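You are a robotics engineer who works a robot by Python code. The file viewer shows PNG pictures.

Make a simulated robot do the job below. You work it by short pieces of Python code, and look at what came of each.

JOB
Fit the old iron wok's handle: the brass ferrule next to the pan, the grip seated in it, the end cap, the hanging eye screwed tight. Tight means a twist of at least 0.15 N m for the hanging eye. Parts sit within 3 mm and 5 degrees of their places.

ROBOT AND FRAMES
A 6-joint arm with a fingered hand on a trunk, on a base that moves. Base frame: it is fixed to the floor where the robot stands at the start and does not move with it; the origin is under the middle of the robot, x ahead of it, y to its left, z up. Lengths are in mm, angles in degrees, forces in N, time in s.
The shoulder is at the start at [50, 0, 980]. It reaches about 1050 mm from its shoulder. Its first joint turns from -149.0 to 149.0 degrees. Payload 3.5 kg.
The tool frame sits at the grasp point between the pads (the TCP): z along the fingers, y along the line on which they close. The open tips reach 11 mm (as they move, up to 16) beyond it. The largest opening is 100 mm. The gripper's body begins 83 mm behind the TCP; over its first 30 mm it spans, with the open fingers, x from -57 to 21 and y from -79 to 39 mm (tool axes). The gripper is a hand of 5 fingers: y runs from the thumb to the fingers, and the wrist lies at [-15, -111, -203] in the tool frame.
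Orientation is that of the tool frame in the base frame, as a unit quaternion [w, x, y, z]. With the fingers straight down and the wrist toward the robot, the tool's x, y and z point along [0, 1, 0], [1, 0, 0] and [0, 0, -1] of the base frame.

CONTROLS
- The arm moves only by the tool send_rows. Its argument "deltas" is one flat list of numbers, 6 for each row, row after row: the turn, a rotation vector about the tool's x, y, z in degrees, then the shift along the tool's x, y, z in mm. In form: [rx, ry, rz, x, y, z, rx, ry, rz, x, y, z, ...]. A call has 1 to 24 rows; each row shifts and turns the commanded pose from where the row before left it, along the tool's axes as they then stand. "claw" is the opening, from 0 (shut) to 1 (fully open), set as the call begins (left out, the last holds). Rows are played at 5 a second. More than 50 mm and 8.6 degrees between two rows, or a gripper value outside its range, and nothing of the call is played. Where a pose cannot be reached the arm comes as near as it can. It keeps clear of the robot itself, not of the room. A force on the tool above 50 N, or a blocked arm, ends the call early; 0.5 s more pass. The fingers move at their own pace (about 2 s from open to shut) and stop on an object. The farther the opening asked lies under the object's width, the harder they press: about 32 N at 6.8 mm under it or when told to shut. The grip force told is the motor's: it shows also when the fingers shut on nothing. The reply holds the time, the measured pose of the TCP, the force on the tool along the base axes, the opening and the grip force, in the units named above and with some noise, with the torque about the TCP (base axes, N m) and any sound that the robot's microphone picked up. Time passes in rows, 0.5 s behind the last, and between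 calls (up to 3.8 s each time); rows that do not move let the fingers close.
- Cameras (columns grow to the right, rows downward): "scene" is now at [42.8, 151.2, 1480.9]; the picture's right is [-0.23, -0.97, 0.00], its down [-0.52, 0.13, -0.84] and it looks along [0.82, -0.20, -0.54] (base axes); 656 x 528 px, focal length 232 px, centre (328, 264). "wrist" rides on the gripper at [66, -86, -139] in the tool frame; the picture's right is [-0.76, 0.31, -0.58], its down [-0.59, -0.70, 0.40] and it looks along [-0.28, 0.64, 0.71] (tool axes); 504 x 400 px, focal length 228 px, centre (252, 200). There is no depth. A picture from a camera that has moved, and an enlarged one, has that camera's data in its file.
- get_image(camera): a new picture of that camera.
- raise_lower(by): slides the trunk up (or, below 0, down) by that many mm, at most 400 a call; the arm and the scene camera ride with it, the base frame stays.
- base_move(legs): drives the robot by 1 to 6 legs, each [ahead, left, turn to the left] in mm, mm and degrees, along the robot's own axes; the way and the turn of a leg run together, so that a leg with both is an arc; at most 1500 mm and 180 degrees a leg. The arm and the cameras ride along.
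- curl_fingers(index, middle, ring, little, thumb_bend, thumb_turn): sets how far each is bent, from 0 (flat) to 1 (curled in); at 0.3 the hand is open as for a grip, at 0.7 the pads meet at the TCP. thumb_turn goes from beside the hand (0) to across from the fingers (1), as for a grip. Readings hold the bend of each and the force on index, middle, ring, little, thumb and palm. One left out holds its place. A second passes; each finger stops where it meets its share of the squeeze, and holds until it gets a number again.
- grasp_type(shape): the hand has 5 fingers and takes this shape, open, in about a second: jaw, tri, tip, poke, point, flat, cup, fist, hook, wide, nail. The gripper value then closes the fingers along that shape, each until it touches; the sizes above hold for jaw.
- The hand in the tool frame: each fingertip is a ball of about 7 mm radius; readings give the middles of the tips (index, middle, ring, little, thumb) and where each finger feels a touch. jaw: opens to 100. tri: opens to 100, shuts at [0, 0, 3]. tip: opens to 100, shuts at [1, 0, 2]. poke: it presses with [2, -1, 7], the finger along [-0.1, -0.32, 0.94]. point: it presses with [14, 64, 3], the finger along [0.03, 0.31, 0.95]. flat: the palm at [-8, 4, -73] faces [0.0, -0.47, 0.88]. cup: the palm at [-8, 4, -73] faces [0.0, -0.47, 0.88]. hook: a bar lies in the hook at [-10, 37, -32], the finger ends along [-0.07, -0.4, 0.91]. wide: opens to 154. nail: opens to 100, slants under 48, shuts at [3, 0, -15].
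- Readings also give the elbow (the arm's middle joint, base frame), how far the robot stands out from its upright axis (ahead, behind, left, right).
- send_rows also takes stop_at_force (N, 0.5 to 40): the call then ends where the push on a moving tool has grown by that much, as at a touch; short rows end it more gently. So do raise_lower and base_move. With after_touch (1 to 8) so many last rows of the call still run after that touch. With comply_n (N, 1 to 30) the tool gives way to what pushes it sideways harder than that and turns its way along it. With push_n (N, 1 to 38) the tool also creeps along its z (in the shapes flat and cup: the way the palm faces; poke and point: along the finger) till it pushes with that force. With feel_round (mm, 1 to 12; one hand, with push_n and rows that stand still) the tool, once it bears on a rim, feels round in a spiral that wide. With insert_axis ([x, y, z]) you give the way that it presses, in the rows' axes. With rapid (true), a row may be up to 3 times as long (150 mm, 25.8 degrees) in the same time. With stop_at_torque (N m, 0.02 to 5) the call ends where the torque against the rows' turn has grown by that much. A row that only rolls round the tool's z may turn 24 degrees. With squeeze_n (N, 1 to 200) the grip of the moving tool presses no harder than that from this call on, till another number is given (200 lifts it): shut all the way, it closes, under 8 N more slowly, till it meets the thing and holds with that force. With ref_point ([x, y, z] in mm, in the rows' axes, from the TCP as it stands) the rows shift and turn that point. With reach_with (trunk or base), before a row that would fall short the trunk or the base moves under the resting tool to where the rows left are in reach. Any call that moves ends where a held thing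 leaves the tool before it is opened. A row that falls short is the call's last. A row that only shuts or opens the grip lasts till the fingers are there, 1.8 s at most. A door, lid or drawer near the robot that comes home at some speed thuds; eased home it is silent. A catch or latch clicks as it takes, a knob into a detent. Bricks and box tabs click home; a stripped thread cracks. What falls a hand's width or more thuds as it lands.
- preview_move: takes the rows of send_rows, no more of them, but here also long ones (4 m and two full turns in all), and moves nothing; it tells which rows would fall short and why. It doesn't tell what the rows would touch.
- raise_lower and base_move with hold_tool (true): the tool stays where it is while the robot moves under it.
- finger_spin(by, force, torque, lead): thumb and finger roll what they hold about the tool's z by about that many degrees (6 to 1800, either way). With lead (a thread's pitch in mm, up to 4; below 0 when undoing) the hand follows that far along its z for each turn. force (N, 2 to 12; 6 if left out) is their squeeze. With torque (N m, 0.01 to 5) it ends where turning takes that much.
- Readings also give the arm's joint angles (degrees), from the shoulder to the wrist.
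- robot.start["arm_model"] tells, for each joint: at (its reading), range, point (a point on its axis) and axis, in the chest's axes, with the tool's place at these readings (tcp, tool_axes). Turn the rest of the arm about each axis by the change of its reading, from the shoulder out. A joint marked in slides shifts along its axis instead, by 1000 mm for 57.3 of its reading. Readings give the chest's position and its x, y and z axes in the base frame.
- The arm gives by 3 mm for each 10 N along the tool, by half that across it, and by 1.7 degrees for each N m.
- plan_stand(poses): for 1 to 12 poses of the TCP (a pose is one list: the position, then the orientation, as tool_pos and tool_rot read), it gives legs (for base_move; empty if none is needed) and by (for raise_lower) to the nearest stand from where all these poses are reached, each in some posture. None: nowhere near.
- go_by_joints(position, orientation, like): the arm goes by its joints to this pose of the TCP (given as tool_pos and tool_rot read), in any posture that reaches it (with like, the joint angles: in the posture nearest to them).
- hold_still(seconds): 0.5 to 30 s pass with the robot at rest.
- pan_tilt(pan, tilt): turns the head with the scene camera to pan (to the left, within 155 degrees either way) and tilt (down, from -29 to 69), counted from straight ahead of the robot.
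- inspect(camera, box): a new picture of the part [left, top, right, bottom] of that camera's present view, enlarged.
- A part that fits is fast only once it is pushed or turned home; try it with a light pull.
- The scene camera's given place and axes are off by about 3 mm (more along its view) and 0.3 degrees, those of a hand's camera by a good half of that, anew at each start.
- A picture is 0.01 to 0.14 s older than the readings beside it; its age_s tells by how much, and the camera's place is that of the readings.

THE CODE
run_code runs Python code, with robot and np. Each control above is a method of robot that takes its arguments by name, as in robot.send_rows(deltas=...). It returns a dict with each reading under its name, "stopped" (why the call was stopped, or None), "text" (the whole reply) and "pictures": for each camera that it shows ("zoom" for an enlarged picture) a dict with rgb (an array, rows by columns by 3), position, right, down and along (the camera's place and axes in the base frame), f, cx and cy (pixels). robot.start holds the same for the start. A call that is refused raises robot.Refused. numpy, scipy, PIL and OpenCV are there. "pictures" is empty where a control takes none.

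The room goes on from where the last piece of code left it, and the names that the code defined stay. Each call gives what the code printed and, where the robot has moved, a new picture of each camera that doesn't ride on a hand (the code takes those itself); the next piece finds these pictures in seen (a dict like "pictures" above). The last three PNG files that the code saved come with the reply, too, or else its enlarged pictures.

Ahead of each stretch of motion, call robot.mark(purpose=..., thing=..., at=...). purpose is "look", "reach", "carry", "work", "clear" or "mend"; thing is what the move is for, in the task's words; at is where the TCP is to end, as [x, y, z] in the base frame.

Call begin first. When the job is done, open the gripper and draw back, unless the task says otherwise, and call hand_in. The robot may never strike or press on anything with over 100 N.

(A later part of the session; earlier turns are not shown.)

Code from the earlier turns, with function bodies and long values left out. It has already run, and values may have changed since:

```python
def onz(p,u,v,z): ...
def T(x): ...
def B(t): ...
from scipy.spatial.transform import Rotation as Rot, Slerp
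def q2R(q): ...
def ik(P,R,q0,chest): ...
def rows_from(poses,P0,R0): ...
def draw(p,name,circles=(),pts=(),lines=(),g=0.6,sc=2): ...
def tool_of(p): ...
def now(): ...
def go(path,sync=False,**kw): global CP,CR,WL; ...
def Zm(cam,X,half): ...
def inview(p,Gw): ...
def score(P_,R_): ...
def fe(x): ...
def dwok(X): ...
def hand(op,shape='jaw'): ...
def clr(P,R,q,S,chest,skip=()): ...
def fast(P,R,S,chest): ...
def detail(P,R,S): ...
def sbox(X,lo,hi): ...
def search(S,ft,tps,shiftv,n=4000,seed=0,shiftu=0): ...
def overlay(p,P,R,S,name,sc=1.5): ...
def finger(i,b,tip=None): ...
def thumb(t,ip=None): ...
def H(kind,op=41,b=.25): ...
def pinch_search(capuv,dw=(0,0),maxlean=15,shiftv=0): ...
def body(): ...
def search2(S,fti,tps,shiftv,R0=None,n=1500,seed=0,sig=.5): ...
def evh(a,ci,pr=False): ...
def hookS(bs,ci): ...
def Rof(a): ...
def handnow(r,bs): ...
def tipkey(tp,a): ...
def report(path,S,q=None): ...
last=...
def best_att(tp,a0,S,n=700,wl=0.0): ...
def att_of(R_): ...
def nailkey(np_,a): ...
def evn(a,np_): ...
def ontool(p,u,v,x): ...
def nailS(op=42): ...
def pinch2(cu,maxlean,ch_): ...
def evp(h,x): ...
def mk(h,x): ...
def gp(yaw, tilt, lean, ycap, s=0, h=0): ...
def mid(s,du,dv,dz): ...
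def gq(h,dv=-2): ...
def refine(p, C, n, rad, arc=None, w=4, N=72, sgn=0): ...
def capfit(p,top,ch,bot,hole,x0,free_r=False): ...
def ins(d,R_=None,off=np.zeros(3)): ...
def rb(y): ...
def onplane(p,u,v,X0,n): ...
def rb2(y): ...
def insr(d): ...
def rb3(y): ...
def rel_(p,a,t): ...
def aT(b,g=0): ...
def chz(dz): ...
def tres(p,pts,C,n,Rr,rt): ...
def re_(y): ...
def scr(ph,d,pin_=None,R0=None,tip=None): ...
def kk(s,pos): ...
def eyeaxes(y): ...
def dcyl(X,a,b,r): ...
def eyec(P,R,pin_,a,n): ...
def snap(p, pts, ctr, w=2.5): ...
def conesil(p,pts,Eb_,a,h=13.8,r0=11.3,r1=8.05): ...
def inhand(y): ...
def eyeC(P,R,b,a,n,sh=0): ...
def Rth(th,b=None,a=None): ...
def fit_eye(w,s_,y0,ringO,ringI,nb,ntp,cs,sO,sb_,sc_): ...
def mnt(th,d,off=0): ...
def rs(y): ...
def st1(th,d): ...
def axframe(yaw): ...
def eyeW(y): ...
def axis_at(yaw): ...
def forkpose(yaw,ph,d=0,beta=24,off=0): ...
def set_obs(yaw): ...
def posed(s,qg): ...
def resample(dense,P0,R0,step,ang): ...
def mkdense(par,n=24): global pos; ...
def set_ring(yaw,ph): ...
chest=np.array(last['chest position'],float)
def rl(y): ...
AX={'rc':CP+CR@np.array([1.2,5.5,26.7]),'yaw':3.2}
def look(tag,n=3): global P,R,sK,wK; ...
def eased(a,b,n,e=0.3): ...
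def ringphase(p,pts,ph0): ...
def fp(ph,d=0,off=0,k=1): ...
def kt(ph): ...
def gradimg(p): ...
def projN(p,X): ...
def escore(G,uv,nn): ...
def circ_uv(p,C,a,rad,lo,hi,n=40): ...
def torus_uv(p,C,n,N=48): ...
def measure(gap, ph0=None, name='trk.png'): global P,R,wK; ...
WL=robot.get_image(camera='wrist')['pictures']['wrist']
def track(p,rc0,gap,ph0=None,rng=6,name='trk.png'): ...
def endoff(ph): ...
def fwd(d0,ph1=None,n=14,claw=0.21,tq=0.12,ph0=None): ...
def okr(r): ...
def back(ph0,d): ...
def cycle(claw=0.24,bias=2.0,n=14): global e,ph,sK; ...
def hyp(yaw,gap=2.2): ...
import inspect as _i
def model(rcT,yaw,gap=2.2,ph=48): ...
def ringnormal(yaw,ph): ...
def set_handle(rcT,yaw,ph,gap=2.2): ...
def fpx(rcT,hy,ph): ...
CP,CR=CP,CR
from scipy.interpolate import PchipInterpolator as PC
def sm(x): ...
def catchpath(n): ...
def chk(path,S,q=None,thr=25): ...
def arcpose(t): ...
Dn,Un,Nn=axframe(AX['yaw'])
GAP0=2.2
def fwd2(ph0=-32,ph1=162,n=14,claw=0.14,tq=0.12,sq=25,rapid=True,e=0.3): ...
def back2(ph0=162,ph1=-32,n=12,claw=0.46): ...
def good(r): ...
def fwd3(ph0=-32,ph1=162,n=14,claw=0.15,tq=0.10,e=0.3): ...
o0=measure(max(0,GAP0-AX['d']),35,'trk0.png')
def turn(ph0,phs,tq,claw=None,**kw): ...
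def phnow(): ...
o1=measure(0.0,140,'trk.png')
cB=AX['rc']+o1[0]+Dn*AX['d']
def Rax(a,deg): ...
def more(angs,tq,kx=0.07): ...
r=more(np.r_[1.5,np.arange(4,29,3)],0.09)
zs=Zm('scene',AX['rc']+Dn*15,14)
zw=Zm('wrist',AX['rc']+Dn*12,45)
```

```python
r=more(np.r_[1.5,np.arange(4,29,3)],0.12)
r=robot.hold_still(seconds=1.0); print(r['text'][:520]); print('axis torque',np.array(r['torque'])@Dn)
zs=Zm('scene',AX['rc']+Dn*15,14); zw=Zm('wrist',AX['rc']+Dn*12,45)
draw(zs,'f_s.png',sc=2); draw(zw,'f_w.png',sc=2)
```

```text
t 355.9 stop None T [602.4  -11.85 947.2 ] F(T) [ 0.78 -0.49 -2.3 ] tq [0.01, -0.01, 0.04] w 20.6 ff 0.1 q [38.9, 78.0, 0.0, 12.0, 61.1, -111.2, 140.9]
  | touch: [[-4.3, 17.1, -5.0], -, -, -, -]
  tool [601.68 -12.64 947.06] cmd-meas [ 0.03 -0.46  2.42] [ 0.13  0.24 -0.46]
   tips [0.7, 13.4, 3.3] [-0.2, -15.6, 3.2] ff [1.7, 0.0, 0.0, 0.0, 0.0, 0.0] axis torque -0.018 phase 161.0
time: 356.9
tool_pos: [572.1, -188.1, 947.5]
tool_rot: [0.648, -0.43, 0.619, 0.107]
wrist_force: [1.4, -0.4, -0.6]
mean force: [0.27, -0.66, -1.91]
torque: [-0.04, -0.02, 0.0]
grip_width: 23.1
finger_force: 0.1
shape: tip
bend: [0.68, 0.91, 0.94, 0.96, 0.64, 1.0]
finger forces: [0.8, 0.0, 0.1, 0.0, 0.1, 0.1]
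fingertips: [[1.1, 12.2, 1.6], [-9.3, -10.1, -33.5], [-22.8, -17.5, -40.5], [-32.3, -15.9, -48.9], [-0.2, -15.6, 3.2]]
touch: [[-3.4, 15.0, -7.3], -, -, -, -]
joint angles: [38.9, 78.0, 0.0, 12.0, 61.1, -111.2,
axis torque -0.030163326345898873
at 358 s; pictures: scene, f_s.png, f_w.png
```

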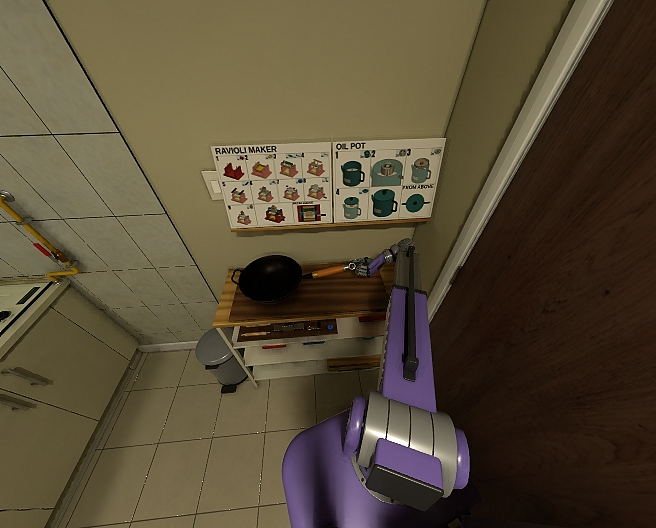

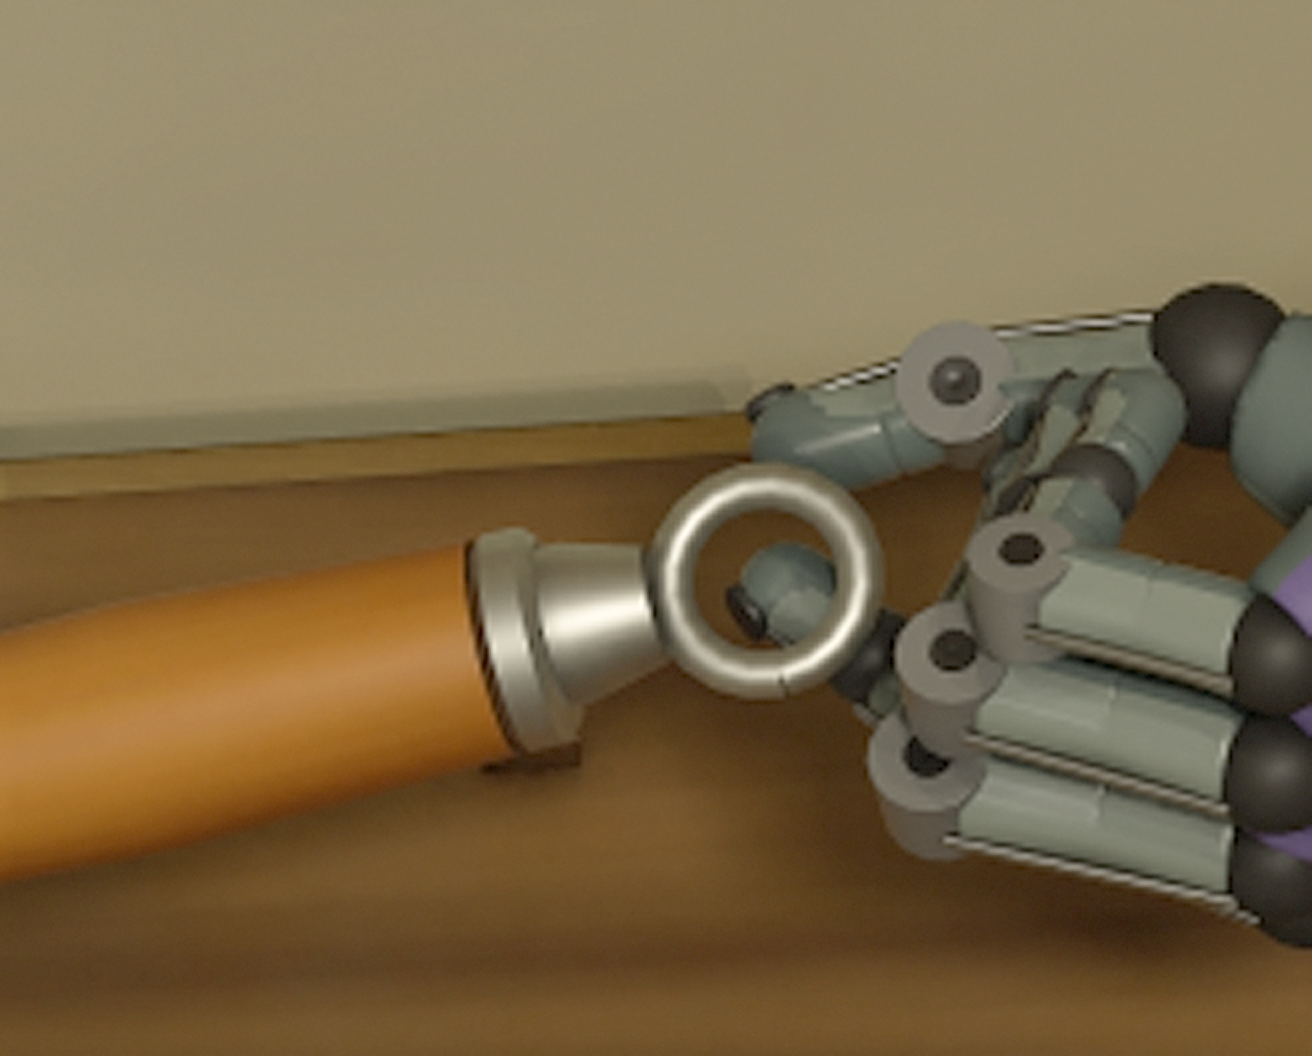

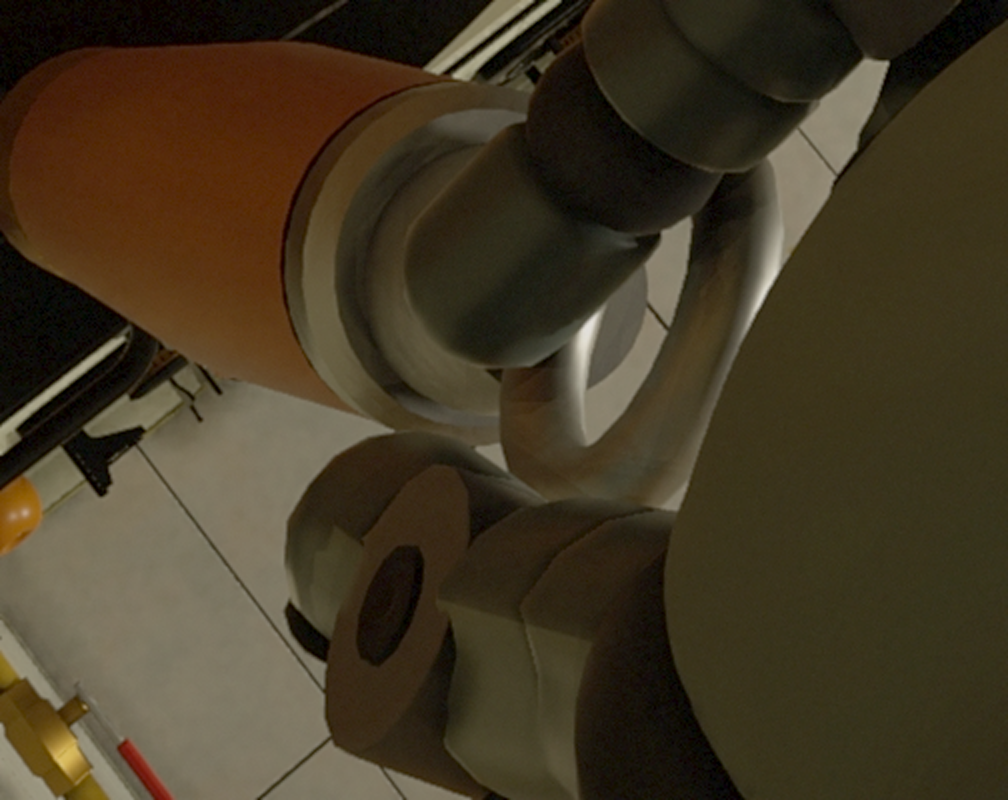

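```python
CP0,CR0=CP.copy(),CR.copy()
Pm,Rm=now(); print('cmd',T(CP),'meas',T(Pm))
AX['rc']=AX['rc']-Un*7.0-Nn*2.0
o2=measure(0.0,146,'trk.png'); print(T(o2[0]),o2[1])
cB=AX['rc']+o2[0]+Dn*AX['d']; print('ring',T(cB),'in tool',(CR.T@(cB-CP)).round(1))
C,L=model(T(cB),-2.8,0.0); C.append((cB,B(set_handle(T(cB),-2.8,o2[1],0.0)),13.06))
zs=Zm('scene',cB+Dn*15,14); draw(zs,'f_s.png',circles=C,lines=L,sc=2)
try:
    Sj=H('jaw',30); print(Sj[:48].round(0))
except Exception as ex: print('no jaw',ex)
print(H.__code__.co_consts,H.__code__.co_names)
```

```text
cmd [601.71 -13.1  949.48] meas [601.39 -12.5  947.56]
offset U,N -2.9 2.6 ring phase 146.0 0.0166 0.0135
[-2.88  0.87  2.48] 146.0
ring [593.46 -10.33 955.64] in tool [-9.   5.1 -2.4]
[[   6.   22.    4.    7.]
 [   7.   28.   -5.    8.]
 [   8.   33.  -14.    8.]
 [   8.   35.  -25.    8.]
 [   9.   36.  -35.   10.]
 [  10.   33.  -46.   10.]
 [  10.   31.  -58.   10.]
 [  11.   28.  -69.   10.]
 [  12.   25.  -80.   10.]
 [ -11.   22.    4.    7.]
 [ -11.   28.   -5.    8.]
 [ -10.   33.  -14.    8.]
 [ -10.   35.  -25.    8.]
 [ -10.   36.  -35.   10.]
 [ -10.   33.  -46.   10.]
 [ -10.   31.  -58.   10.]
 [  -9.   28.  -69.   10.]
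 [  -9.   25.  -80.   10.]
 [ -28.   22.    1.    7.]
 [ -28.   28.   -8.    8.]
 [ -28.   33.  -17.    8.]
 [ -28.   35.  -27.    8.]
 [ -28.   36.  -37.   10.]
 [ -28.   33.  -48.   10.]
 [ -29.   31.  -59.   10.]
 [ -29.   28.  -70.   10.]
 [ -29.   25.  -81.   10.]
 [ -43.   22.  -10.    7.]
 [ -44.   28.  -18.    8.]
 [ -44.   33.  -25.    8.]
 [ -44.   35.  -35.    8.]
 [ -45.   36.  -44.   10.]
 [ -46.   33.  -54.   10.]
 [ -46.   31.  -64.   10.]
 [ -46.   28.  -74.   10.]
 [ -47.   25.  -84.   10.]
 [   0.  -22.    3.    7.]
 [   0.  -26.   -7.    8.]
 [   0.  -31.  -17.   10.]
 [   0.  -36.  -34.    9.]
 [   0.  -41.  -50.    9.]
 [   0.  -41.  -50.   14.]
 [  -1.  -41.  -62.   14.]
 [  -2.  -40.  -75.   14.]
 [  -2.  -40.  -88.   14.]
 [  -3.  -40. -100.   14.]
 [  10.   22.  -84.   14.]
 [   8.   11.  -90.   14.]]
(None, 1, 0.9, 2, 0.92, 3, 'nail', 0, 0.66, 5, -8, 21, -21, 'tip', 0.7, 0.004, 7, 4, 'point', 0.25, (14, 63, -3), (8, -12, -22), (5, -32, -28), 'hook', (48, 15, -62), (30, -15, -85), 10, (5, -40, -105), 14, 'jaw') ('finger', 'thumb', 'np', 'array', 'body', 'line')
at 358 s; pictures: trk.png, f_s.png
```

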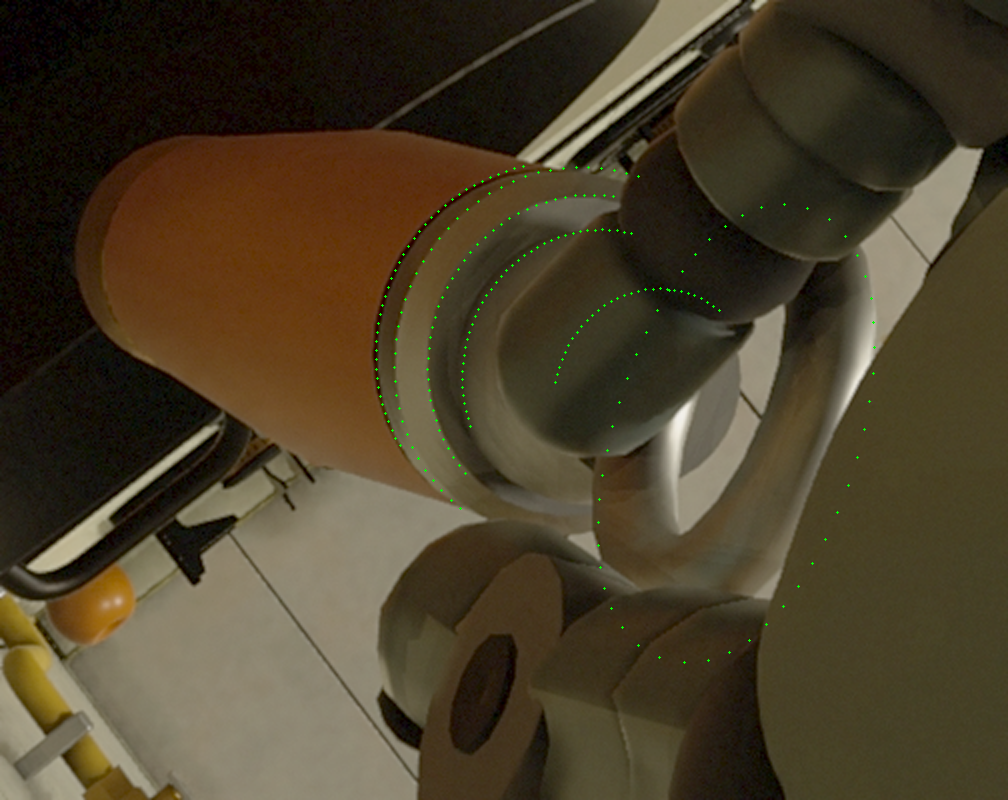

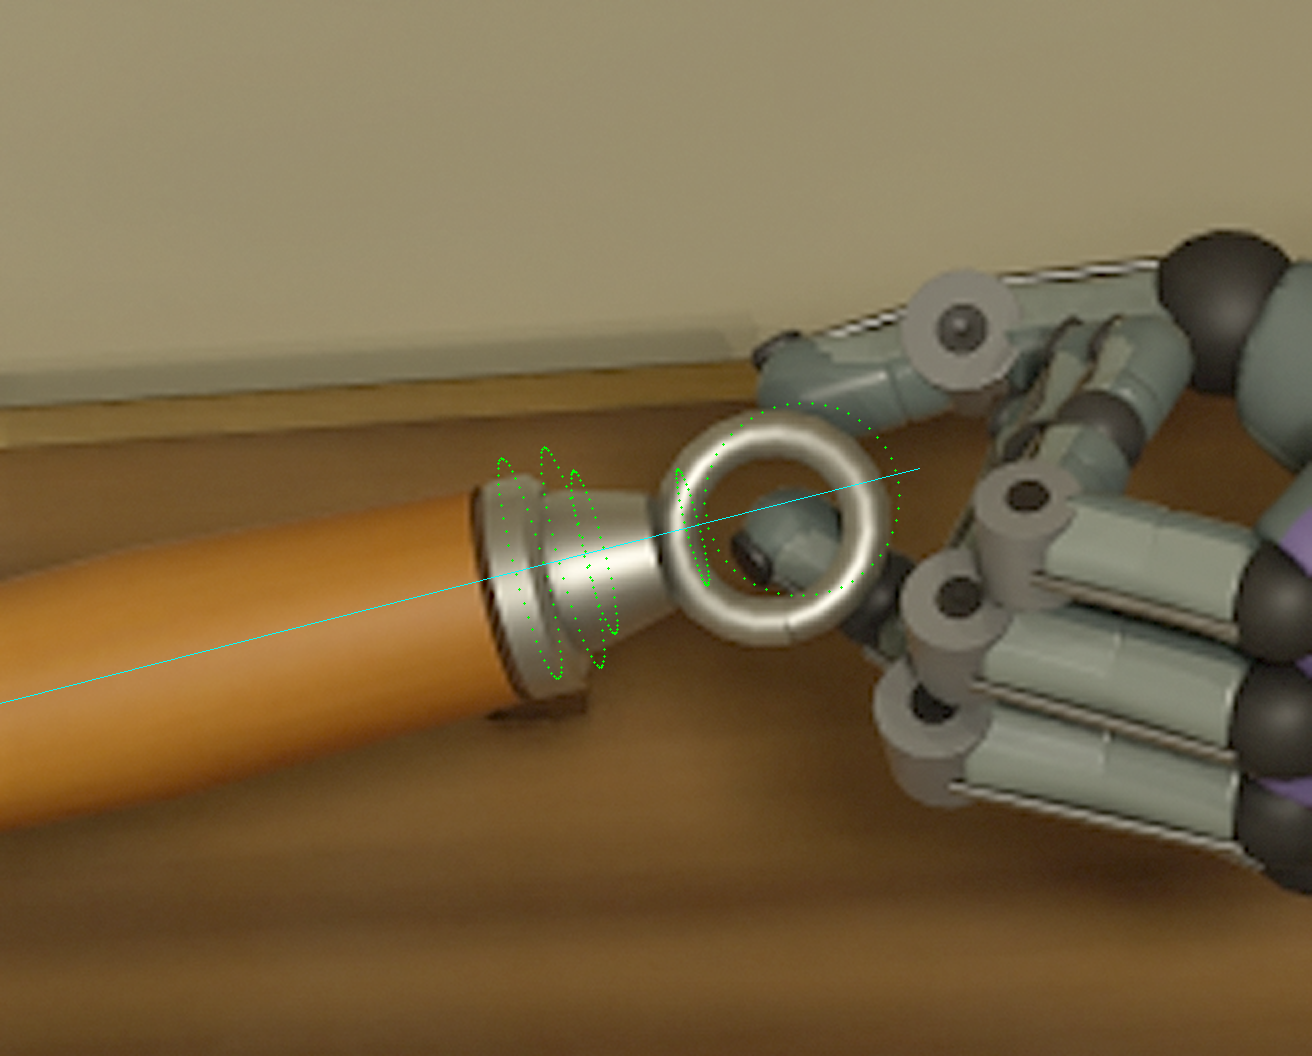

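```python
print('scene ring',T(onz(zs,775/2,527/2,954.7)))
AX.update(yaw=-3.1,tilt=0); Dn,Un,Nn=axframe(-3.1)
AX['rc']=cB+Dn*4.0; AX['d']=0.0
o2=measure(0.0,146,'trk.png'); cB=AX['rc']+o2[0]; print('ring',T(cB),'in tool',(CR.T@(cB-CP)).round(1))
r0=np.array([-10,6,2.]); cB=CP+CR@r0; AX['rc']=cB.copy(); print(T(cB))
set_handle(T(cB),-3.1,146,0.0)
def Rph(p): return fp(p,0)[1]
dR=CR@Rph(161).T; print('att diff',np.degrees(Rot.from_matrix(dR).magnitude()))
def rel_path(keys,n):
    k=np.array(keys,float); f_=PC(k[:,0],k[:,1:]); out=[]
    for i in range(1,n+1):
        v=f_(i/n*k[-1,0]); R=Rph(v[0]); out.append((cB-R@v[1:],R))
    return out
K1=[[0,161,*r0],[2,160,-14,4.5,3],[4,153,-14,1.5,4],[7,112,0,0,5],[10,66,18,0,5],[12,56,22,0,5]]
p1=rel_path(K1,12)
q=np.array(last['joint angles'],float)
for i,(P,R) in enumerate(p1):
    op=min(60,14+50*max(0,(i+1)*0.2+0.1))
    o=ik(P,R,q,chest); q=o[0]; print(i,op,q.round(0),{k:round(v,1) for k,v in clr(P,R,q,H('tip',op),chest).items() if v<45})
P,R=p1[-1]; print('jaw open',{k:round(v,1) for k,v in clr(P,R,q,H('jaw',100),chest).items() if v<45})
for op in (60,30,0): print('jaw',op,{k:round(v,1) for k,v in clr(P,R,q,H('jaw',op),chest).items() if v<45})
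for ph in (56,76,96):
    R=Rph(ph); P=cB-R@np.array([-13.5,0.3,1.5]); q=ik(P,R,q,chest)[0]
    print(ph,q.round(0),{k:round(v,1) for k,v in clr(P,R,q,H('jaw',34 if ph==56 else 8),chest).items() if v<45})
print(np.round(np.reshape(rows_from(p1,CP,CR),(-1,6)),1))
```

```text
scene ring [589.46  -6.21 954.7 ]
offset U,N -1.5 1.0 ring phase 147.0 0.0161 0.0152
ring [592.18  -6.14 955.36] in tool [-10.5   7.9   0.6]
[594.58  -5.85 955.52]
att diff 1.9609599633660746
0 29.0 [  39.   77.    0.   12.   62. -112.  141.] {'tang': 4.4, 'ledge': 42.1, 'eye': 1.0, 'grip': 21.9, 'cap': 13.2}
1 39.0 [  39.   77.    0.   12.   62. -112.  140.] {'tang': 8.0, 'ledge': 43.5, 'eye': 5.0, 'grip': 20.4, 'cap': 12.7}
2 49.0 [  39.   77.    0.   12.   62. -111.  137.] {'tang': 12.5, 'ledge': 44.9, 'eye': 7.3, 'grip': 19.7, 'cap': 13.4}
3 59.0 [  39.   77.    0.   12.   61. -111.  132.] {'tang': 16.8, 'eye': 8.0, 'grip': 20.3, 'cap': 15.8}
4 60 [  39.   77.    0.   12.   60. -110.  123.] {'tang': 16.9, 'eye': 8.4, 'grip': 20.2, 'cap': 15.8}
5 60 [  39.   77.    0.   11.   59. -107.  107.] {'tang': 16.0, 'eye': 9.1, 'grip': 19.7, 'cap': 15.1}
6 60 [  40.   77.    0.   11.   58. -105.   91.] {'tang': 15.6, 'eye': 10.7, 'grip': 19.5, 'cap': 14.7}
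7 60 [  40.   77.    0.   11.   58. -102.   74.] {'tang': 15.9, 'eye': 13.2, 'grip': 19.7, 'cap': 15.0}
8 60 [ 40.  76.   0.  10.  59. -99.  57.] {'tang': 17.6, 'eye': 17.1, 'grip': 20.7, 'cap': 16.5}
9 60 [ 41.  76.   0.  10.  61. -97.  44.] {'tang': 19.5, 'eye': 20.6, 'grip': 22.0, 'cap': 18.1}
10 60 [ 41.  75.   0.  10.  61. -97.  37.] {'tang': 20.7, 'eye': 22.8, 'grip': 22.8, 'cap': 19.2}
11 60 [ 41.  75.   0.  10.  62. -96.  34.] {'tang': 21.4, 'eye': 24.0, 'grip': 23.3, 'cap': 19.8}
jaw open {'tang': 35.5, 'eye': 43.2, 'grip': 32.3, 'cap': 31.9}
jaw 60 {'tang': 18.9, 'eye': 23.9, 'grip': 21.9, 'cap': 17.7}
jaw 30 {'tang': 9.8, 'eye': 10.8, 'grip': 22.0, 'cap': 14.5}
jaw 0 {'tang': 9.4, 'eye': -2.1, 'grip': 30.0, 'cap': 21.1}
56 [ 39.  77.   0.  11.  62. -96.  36.] {'tang': 3.6, 'ledge': 31.1, 'eye': 9.8, 'grip': 17.4, 'cap': 9.0}
76 [ 39.  77.   0.  12.  60. -98.  56.] {'tang': 1.9, 'eye': -3.8, 'grip': 24.6, 'cap': 15.6}
96 [  39.   77.    0.   12.   59. -102.   76.] {'tang': 1.9, 'eye': -5.6, 'grip': 24.6, 'cap': 15.6}
[[  0.1  -1.4   1.2   2.9   0.9  -0.2]
 [ -0.   -0.3  -0.6   1.2   0.7  -0.4]
 [  0.   -1.1  -2.1  -0.1   1.   -0.3]
 [ -0.   -2.1  -4.1  -0.    0.4   0. ]
 [  0.   -4.4  -8.7  -2.4  -1.    0.5]
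 [ -0.   -7.  -13.7  -5.3  -0.9   0.4]
 [ -0.   -7.2 -14.1  -5.3   0.1  -0.1]
 [  0.   -7.6 -14.9  -5.4   1.5  -0.8]
 [ -0.   -7.9 -15.4  -5.6   3.4  -1.7]
 [ -0.   -5.4 -10.7  -3.9   3.3  -1.7]
 [  0.   -3.   -5.9  -2.2   2.1  -1.1]
 [ -0.   -1.5  -3.   -1.2   1.2  -0.6]]
at 358 s; pictures: trk.png
```

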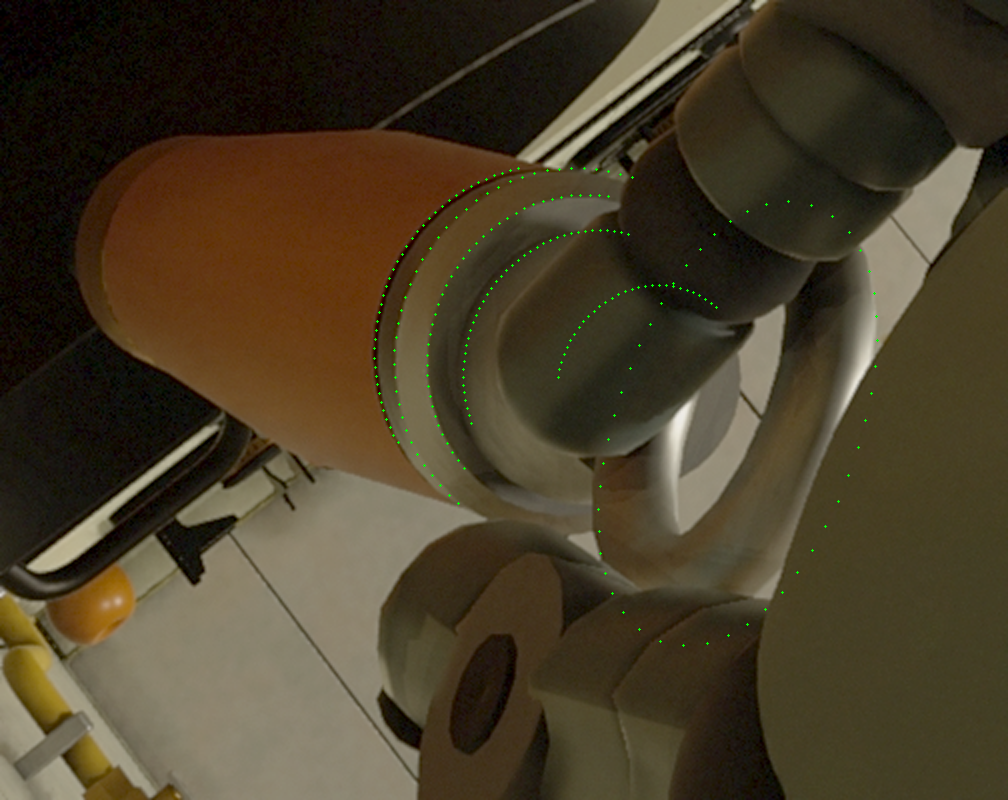

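```python
r0=np.array([-10.3,7.5,1.0]); cB=CP+CR@r0; AX['rc']=cB.copy()
K1=[[0,161,*r0],[2,160,-14.5,6,2],[4,153,-14,2.5,3.5],[7,112,0,0,5],[10,66,18,0,5],[12,56,22,0,5]]
p1=rel_path(K1,12)
robot.mark(purpose='mend',thing='hanging eye',at=[float(x) for x in p1[-1][0]])
r=go(p1,claw=0.6,rapid=True)
zw=Zm('wrist',cB+Dn*12,60); zs=Zm('scene',cB+Dn*15,18)
C,L=model(T(cB),-3.1,0.0); C.append((cB,B(set_handle(T(cB),-3.1,146,0.0)),13.06))
draw(zs,'f_s.png',circles=C,lines=L,sc=2); draw(zw,'f_w.png',circles=C,lines=L,sc=2)
```

```text
t 360.6 stop None T [575.75 -13.66 941.  ] F(T) [ 0.12 -0.07 -0.8 ] tq [0.03, 0.01, 0.01] w 58.9 ff 0.0 q [41.0, 74.8, 0.0, 10.4, 61.7, -96.6, 33.8]
  tool [575.51 -13.42 942.05] cmd-meas [-0.12 -0.11  0.97] [-0.22  0.06 -0.22]
at 361 s; pictures: scene, f_s.png, f_w.png
```

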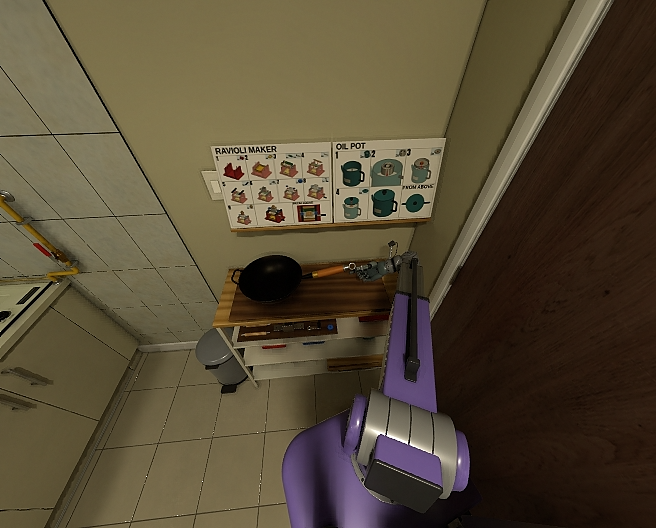

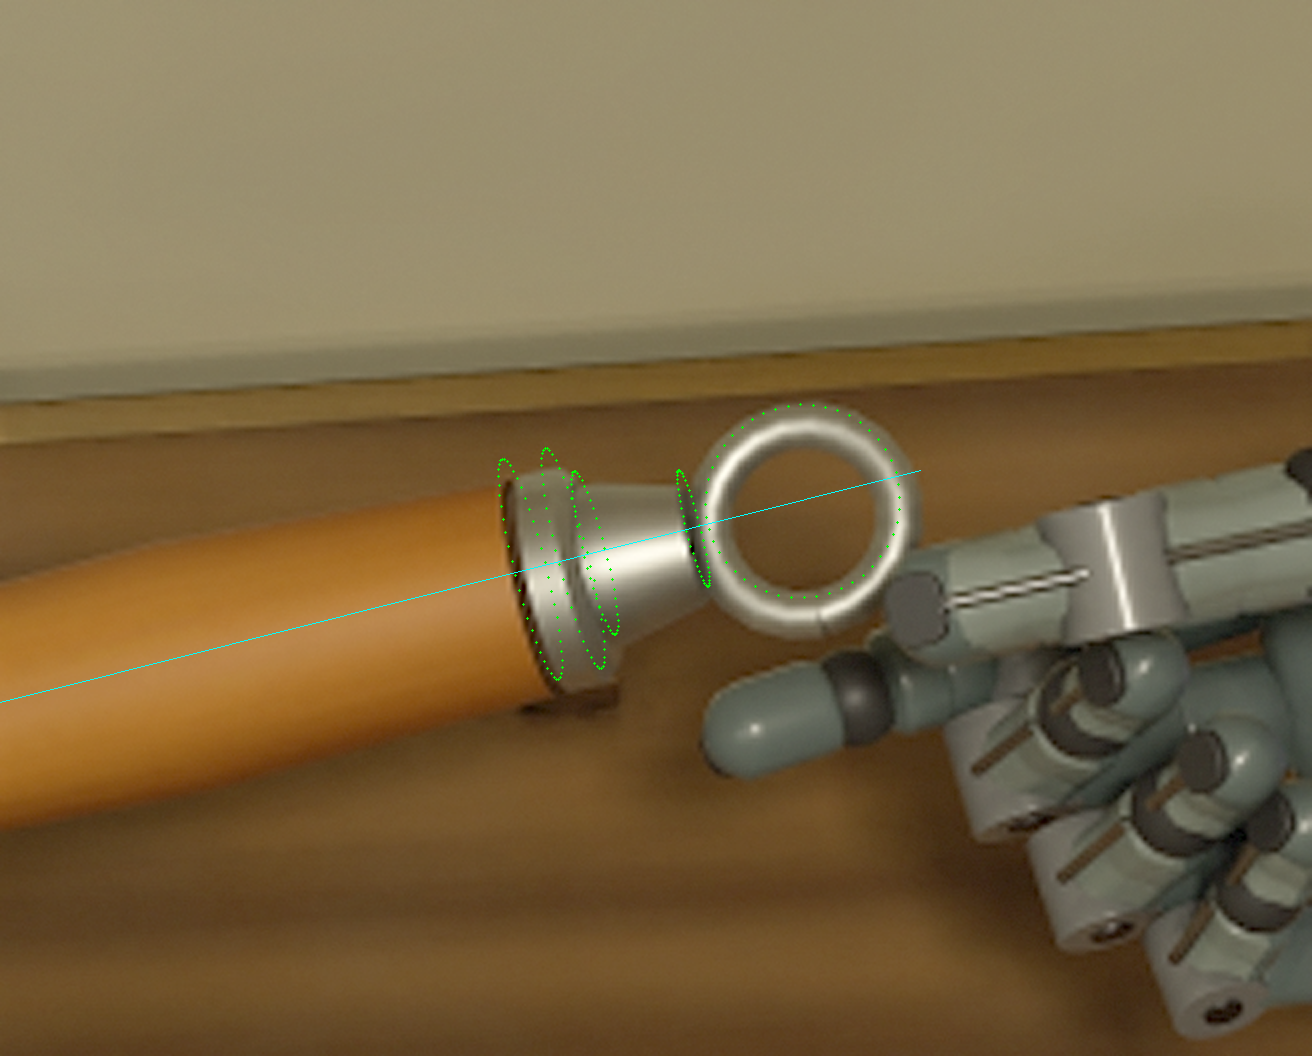

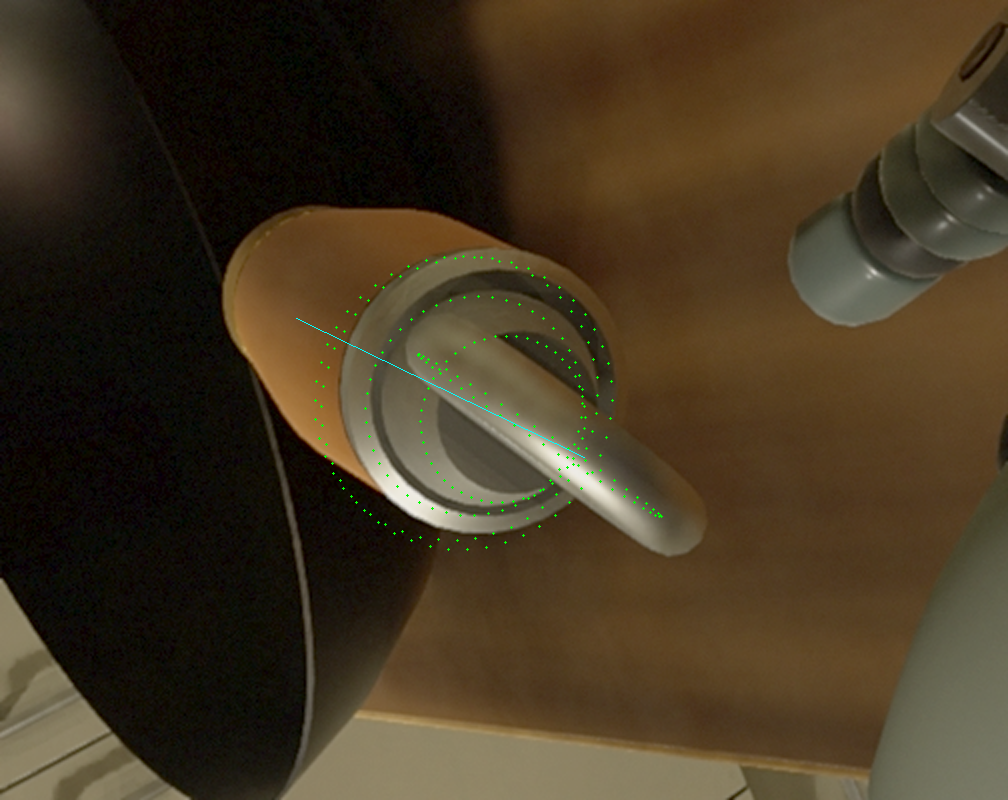

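```python
robot.mark(purpose='reach',thing='hanging eye',at=[float(x) for x in cB-Rph(56)@np.array([-13.5,0.3,1.5])])
r=robot.grasp_type(shape='jaw'); last=r; print(r['fingertips'],r['finger forces'],r['grip_width'])
pw=Zm('wrist',cB+Dn*12,60)
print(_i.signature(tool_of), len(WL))
# tracker with the hand camera, relative to the hand
def measure2(ph0,name='trk.png'):
    p=Zm('wrist',AX['rc']+Dn*12,45)
    P_,R_=now()
    out=track(p,AX['rc'],0.0,ph0,6,name)
    return out,P_,R_,p
out,P_,R_,p=measure2(146); print(out); print(T(P_),T(CP))
o3=measure(0.0,146,'trk0.png'); print(T(o3[0]),o3[1])
```

```text
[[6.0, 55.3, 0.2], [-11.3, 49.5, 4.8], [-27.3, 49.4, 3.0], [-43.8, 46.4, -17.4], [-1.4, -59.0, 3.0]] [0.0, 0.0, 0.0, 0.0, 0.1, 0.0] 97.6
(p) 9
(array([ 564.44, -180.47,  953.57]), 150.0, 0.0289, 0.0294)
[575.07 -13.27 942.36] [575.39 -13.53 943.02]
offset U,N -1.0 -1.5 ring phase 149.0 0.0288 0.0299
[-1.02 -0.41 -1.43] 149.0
at 362 s; pictures: scene, trk.png, trk0.png
```

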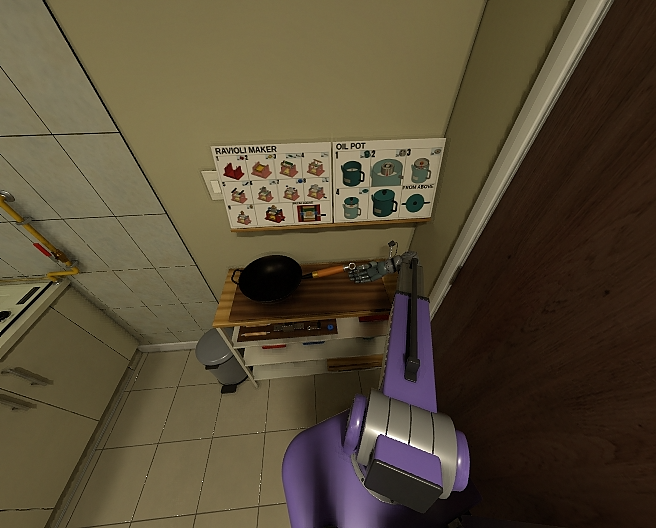

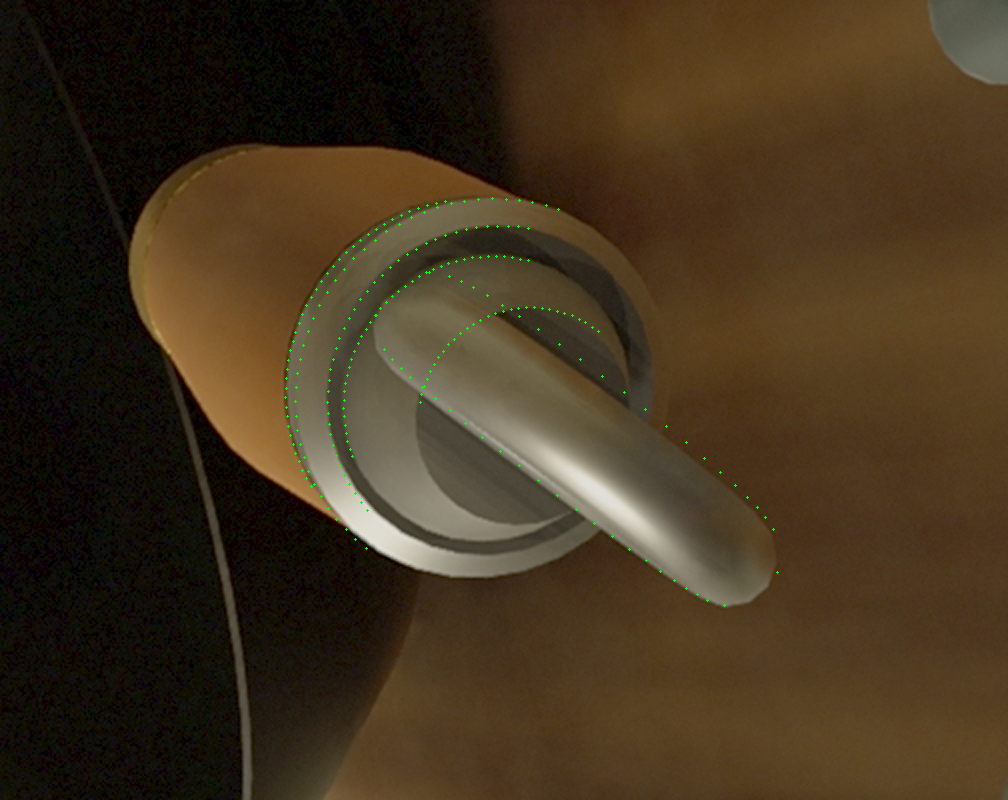

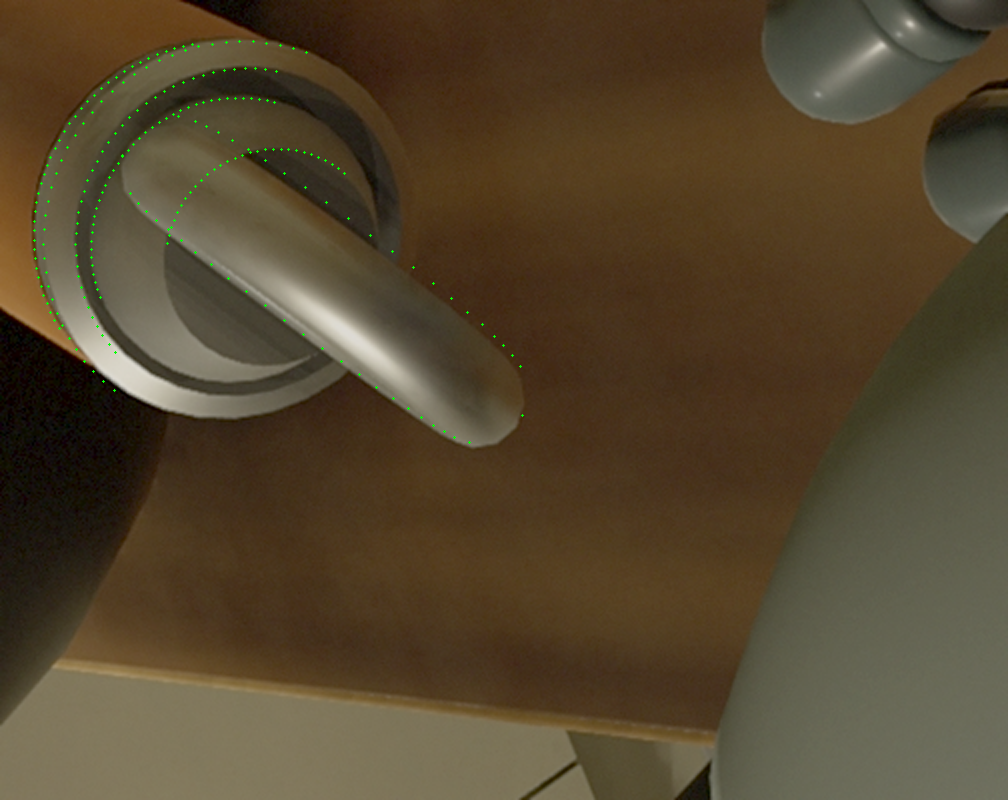

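```python
cB=AX['rc']+o3[0]; AX['rc']=cB.copy(); set_handle(T(cB),-3.1,149,0.0)
rs_=CR.T@(cB-CP); EJ=np.array([-13,1.2,3.3])
ts=[0.5*x+0.5*sm(x) for x in np.arange(1,8)/7]
p2=[(cB-Rph(56+3*t)@(rs_+(EJ-rs_)*t),Rph(56+3*t)) for t in ts]
q=np.array(last['joint angles'],float)
for i,(P,R) in enumerate(p2):
    op=max(34,100-50*(i+1)*0.2)
    q=ik(P,R,q,chest)[0]; print(i,op,{k:round(v,1) for k,v in clr(P,R,q,H('jaw',op),chest).items() if v<35})
r=go(p2,claw=0.36)
print(last['fingertips'],last['finger forces'])
zw=Zm('wrist',cB+Dn*5,50); zs=Zm('scene',cB+Dn*5,18)
Pm,Rm=now(); tips=[Pm+Rm@np.array(t) for t in last['fingertips']]
draw(zs,'f_s.png',pts=tips,sc=2); draw(zw,'f_w.png',pts=tips,sc=2)
o4=measure(0.0,149,'trk.png'); print(T(o4[0]),o4[1],'in tool',(CR.T@(cB+o4[0]-CP)).round(1))
```

```text
0 90.0 {'tang': 28.9, 'grip': 27.1, 'cap': 25.8}
1 80.0 {'tang': 23.4, 'eye': 31.7, 'grip': 23.2, 'cap': 20.9}
2 70.0 {'tang': 18.3, 'eye': 26.4, 'grip': 20.4, 'cap': 16.7}
3 60.0 {'tang': 14.4, 'eye': 21.4, 'grip': 18.9, 'cap': 13.8}
4 50.0 {'tang': 10.8, 'eye': 16.8, 'grip': 18.2, 'cap': 11.6}
5 40.0 {'tang': 6.2, 'eye': 12.4, 'grip': 18.6, 'cap': 10.6}
6 34 {'tang': 4.0, 'eye': 9.8, 'grip': 19.3, 'cap': 10.9}
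t 363.4 stop None T [603.93  -8.66 960.  ] F(T) [ 0.12 -0.38  0.2 ] tq [-0.01, -0.04, 0.01] w 37.2 ff 1.8 q [39.6, 76.8, 0.0, 11.4, 62.0, -96.6, 39.1]
  tool [603.07  -8.04 959.12] cmd-meas [-0.04 -0.49  1.8 ] [ 0.08  0.1  -0.01]
[[6.2, 23.1, 3.9], [-10.6, 23.3, 3.6], [-27.5, 24.6, 0.3], [-43.0, 26.9, -10.4], [-0.6, -25.0, 2.1]] [0.1, 0.0, 0.0, 0.0, 0.0, 0.0]
offset U,N 0.4 -0.2 ring phase 146.0 0.028 0.0186
[ 0.4  -0.08 -0.19] 146.0 in tool [-12.8   1.5   3.1]
at 363 s; pictures: scene, f_s.png, f_w.png, trk.png
```

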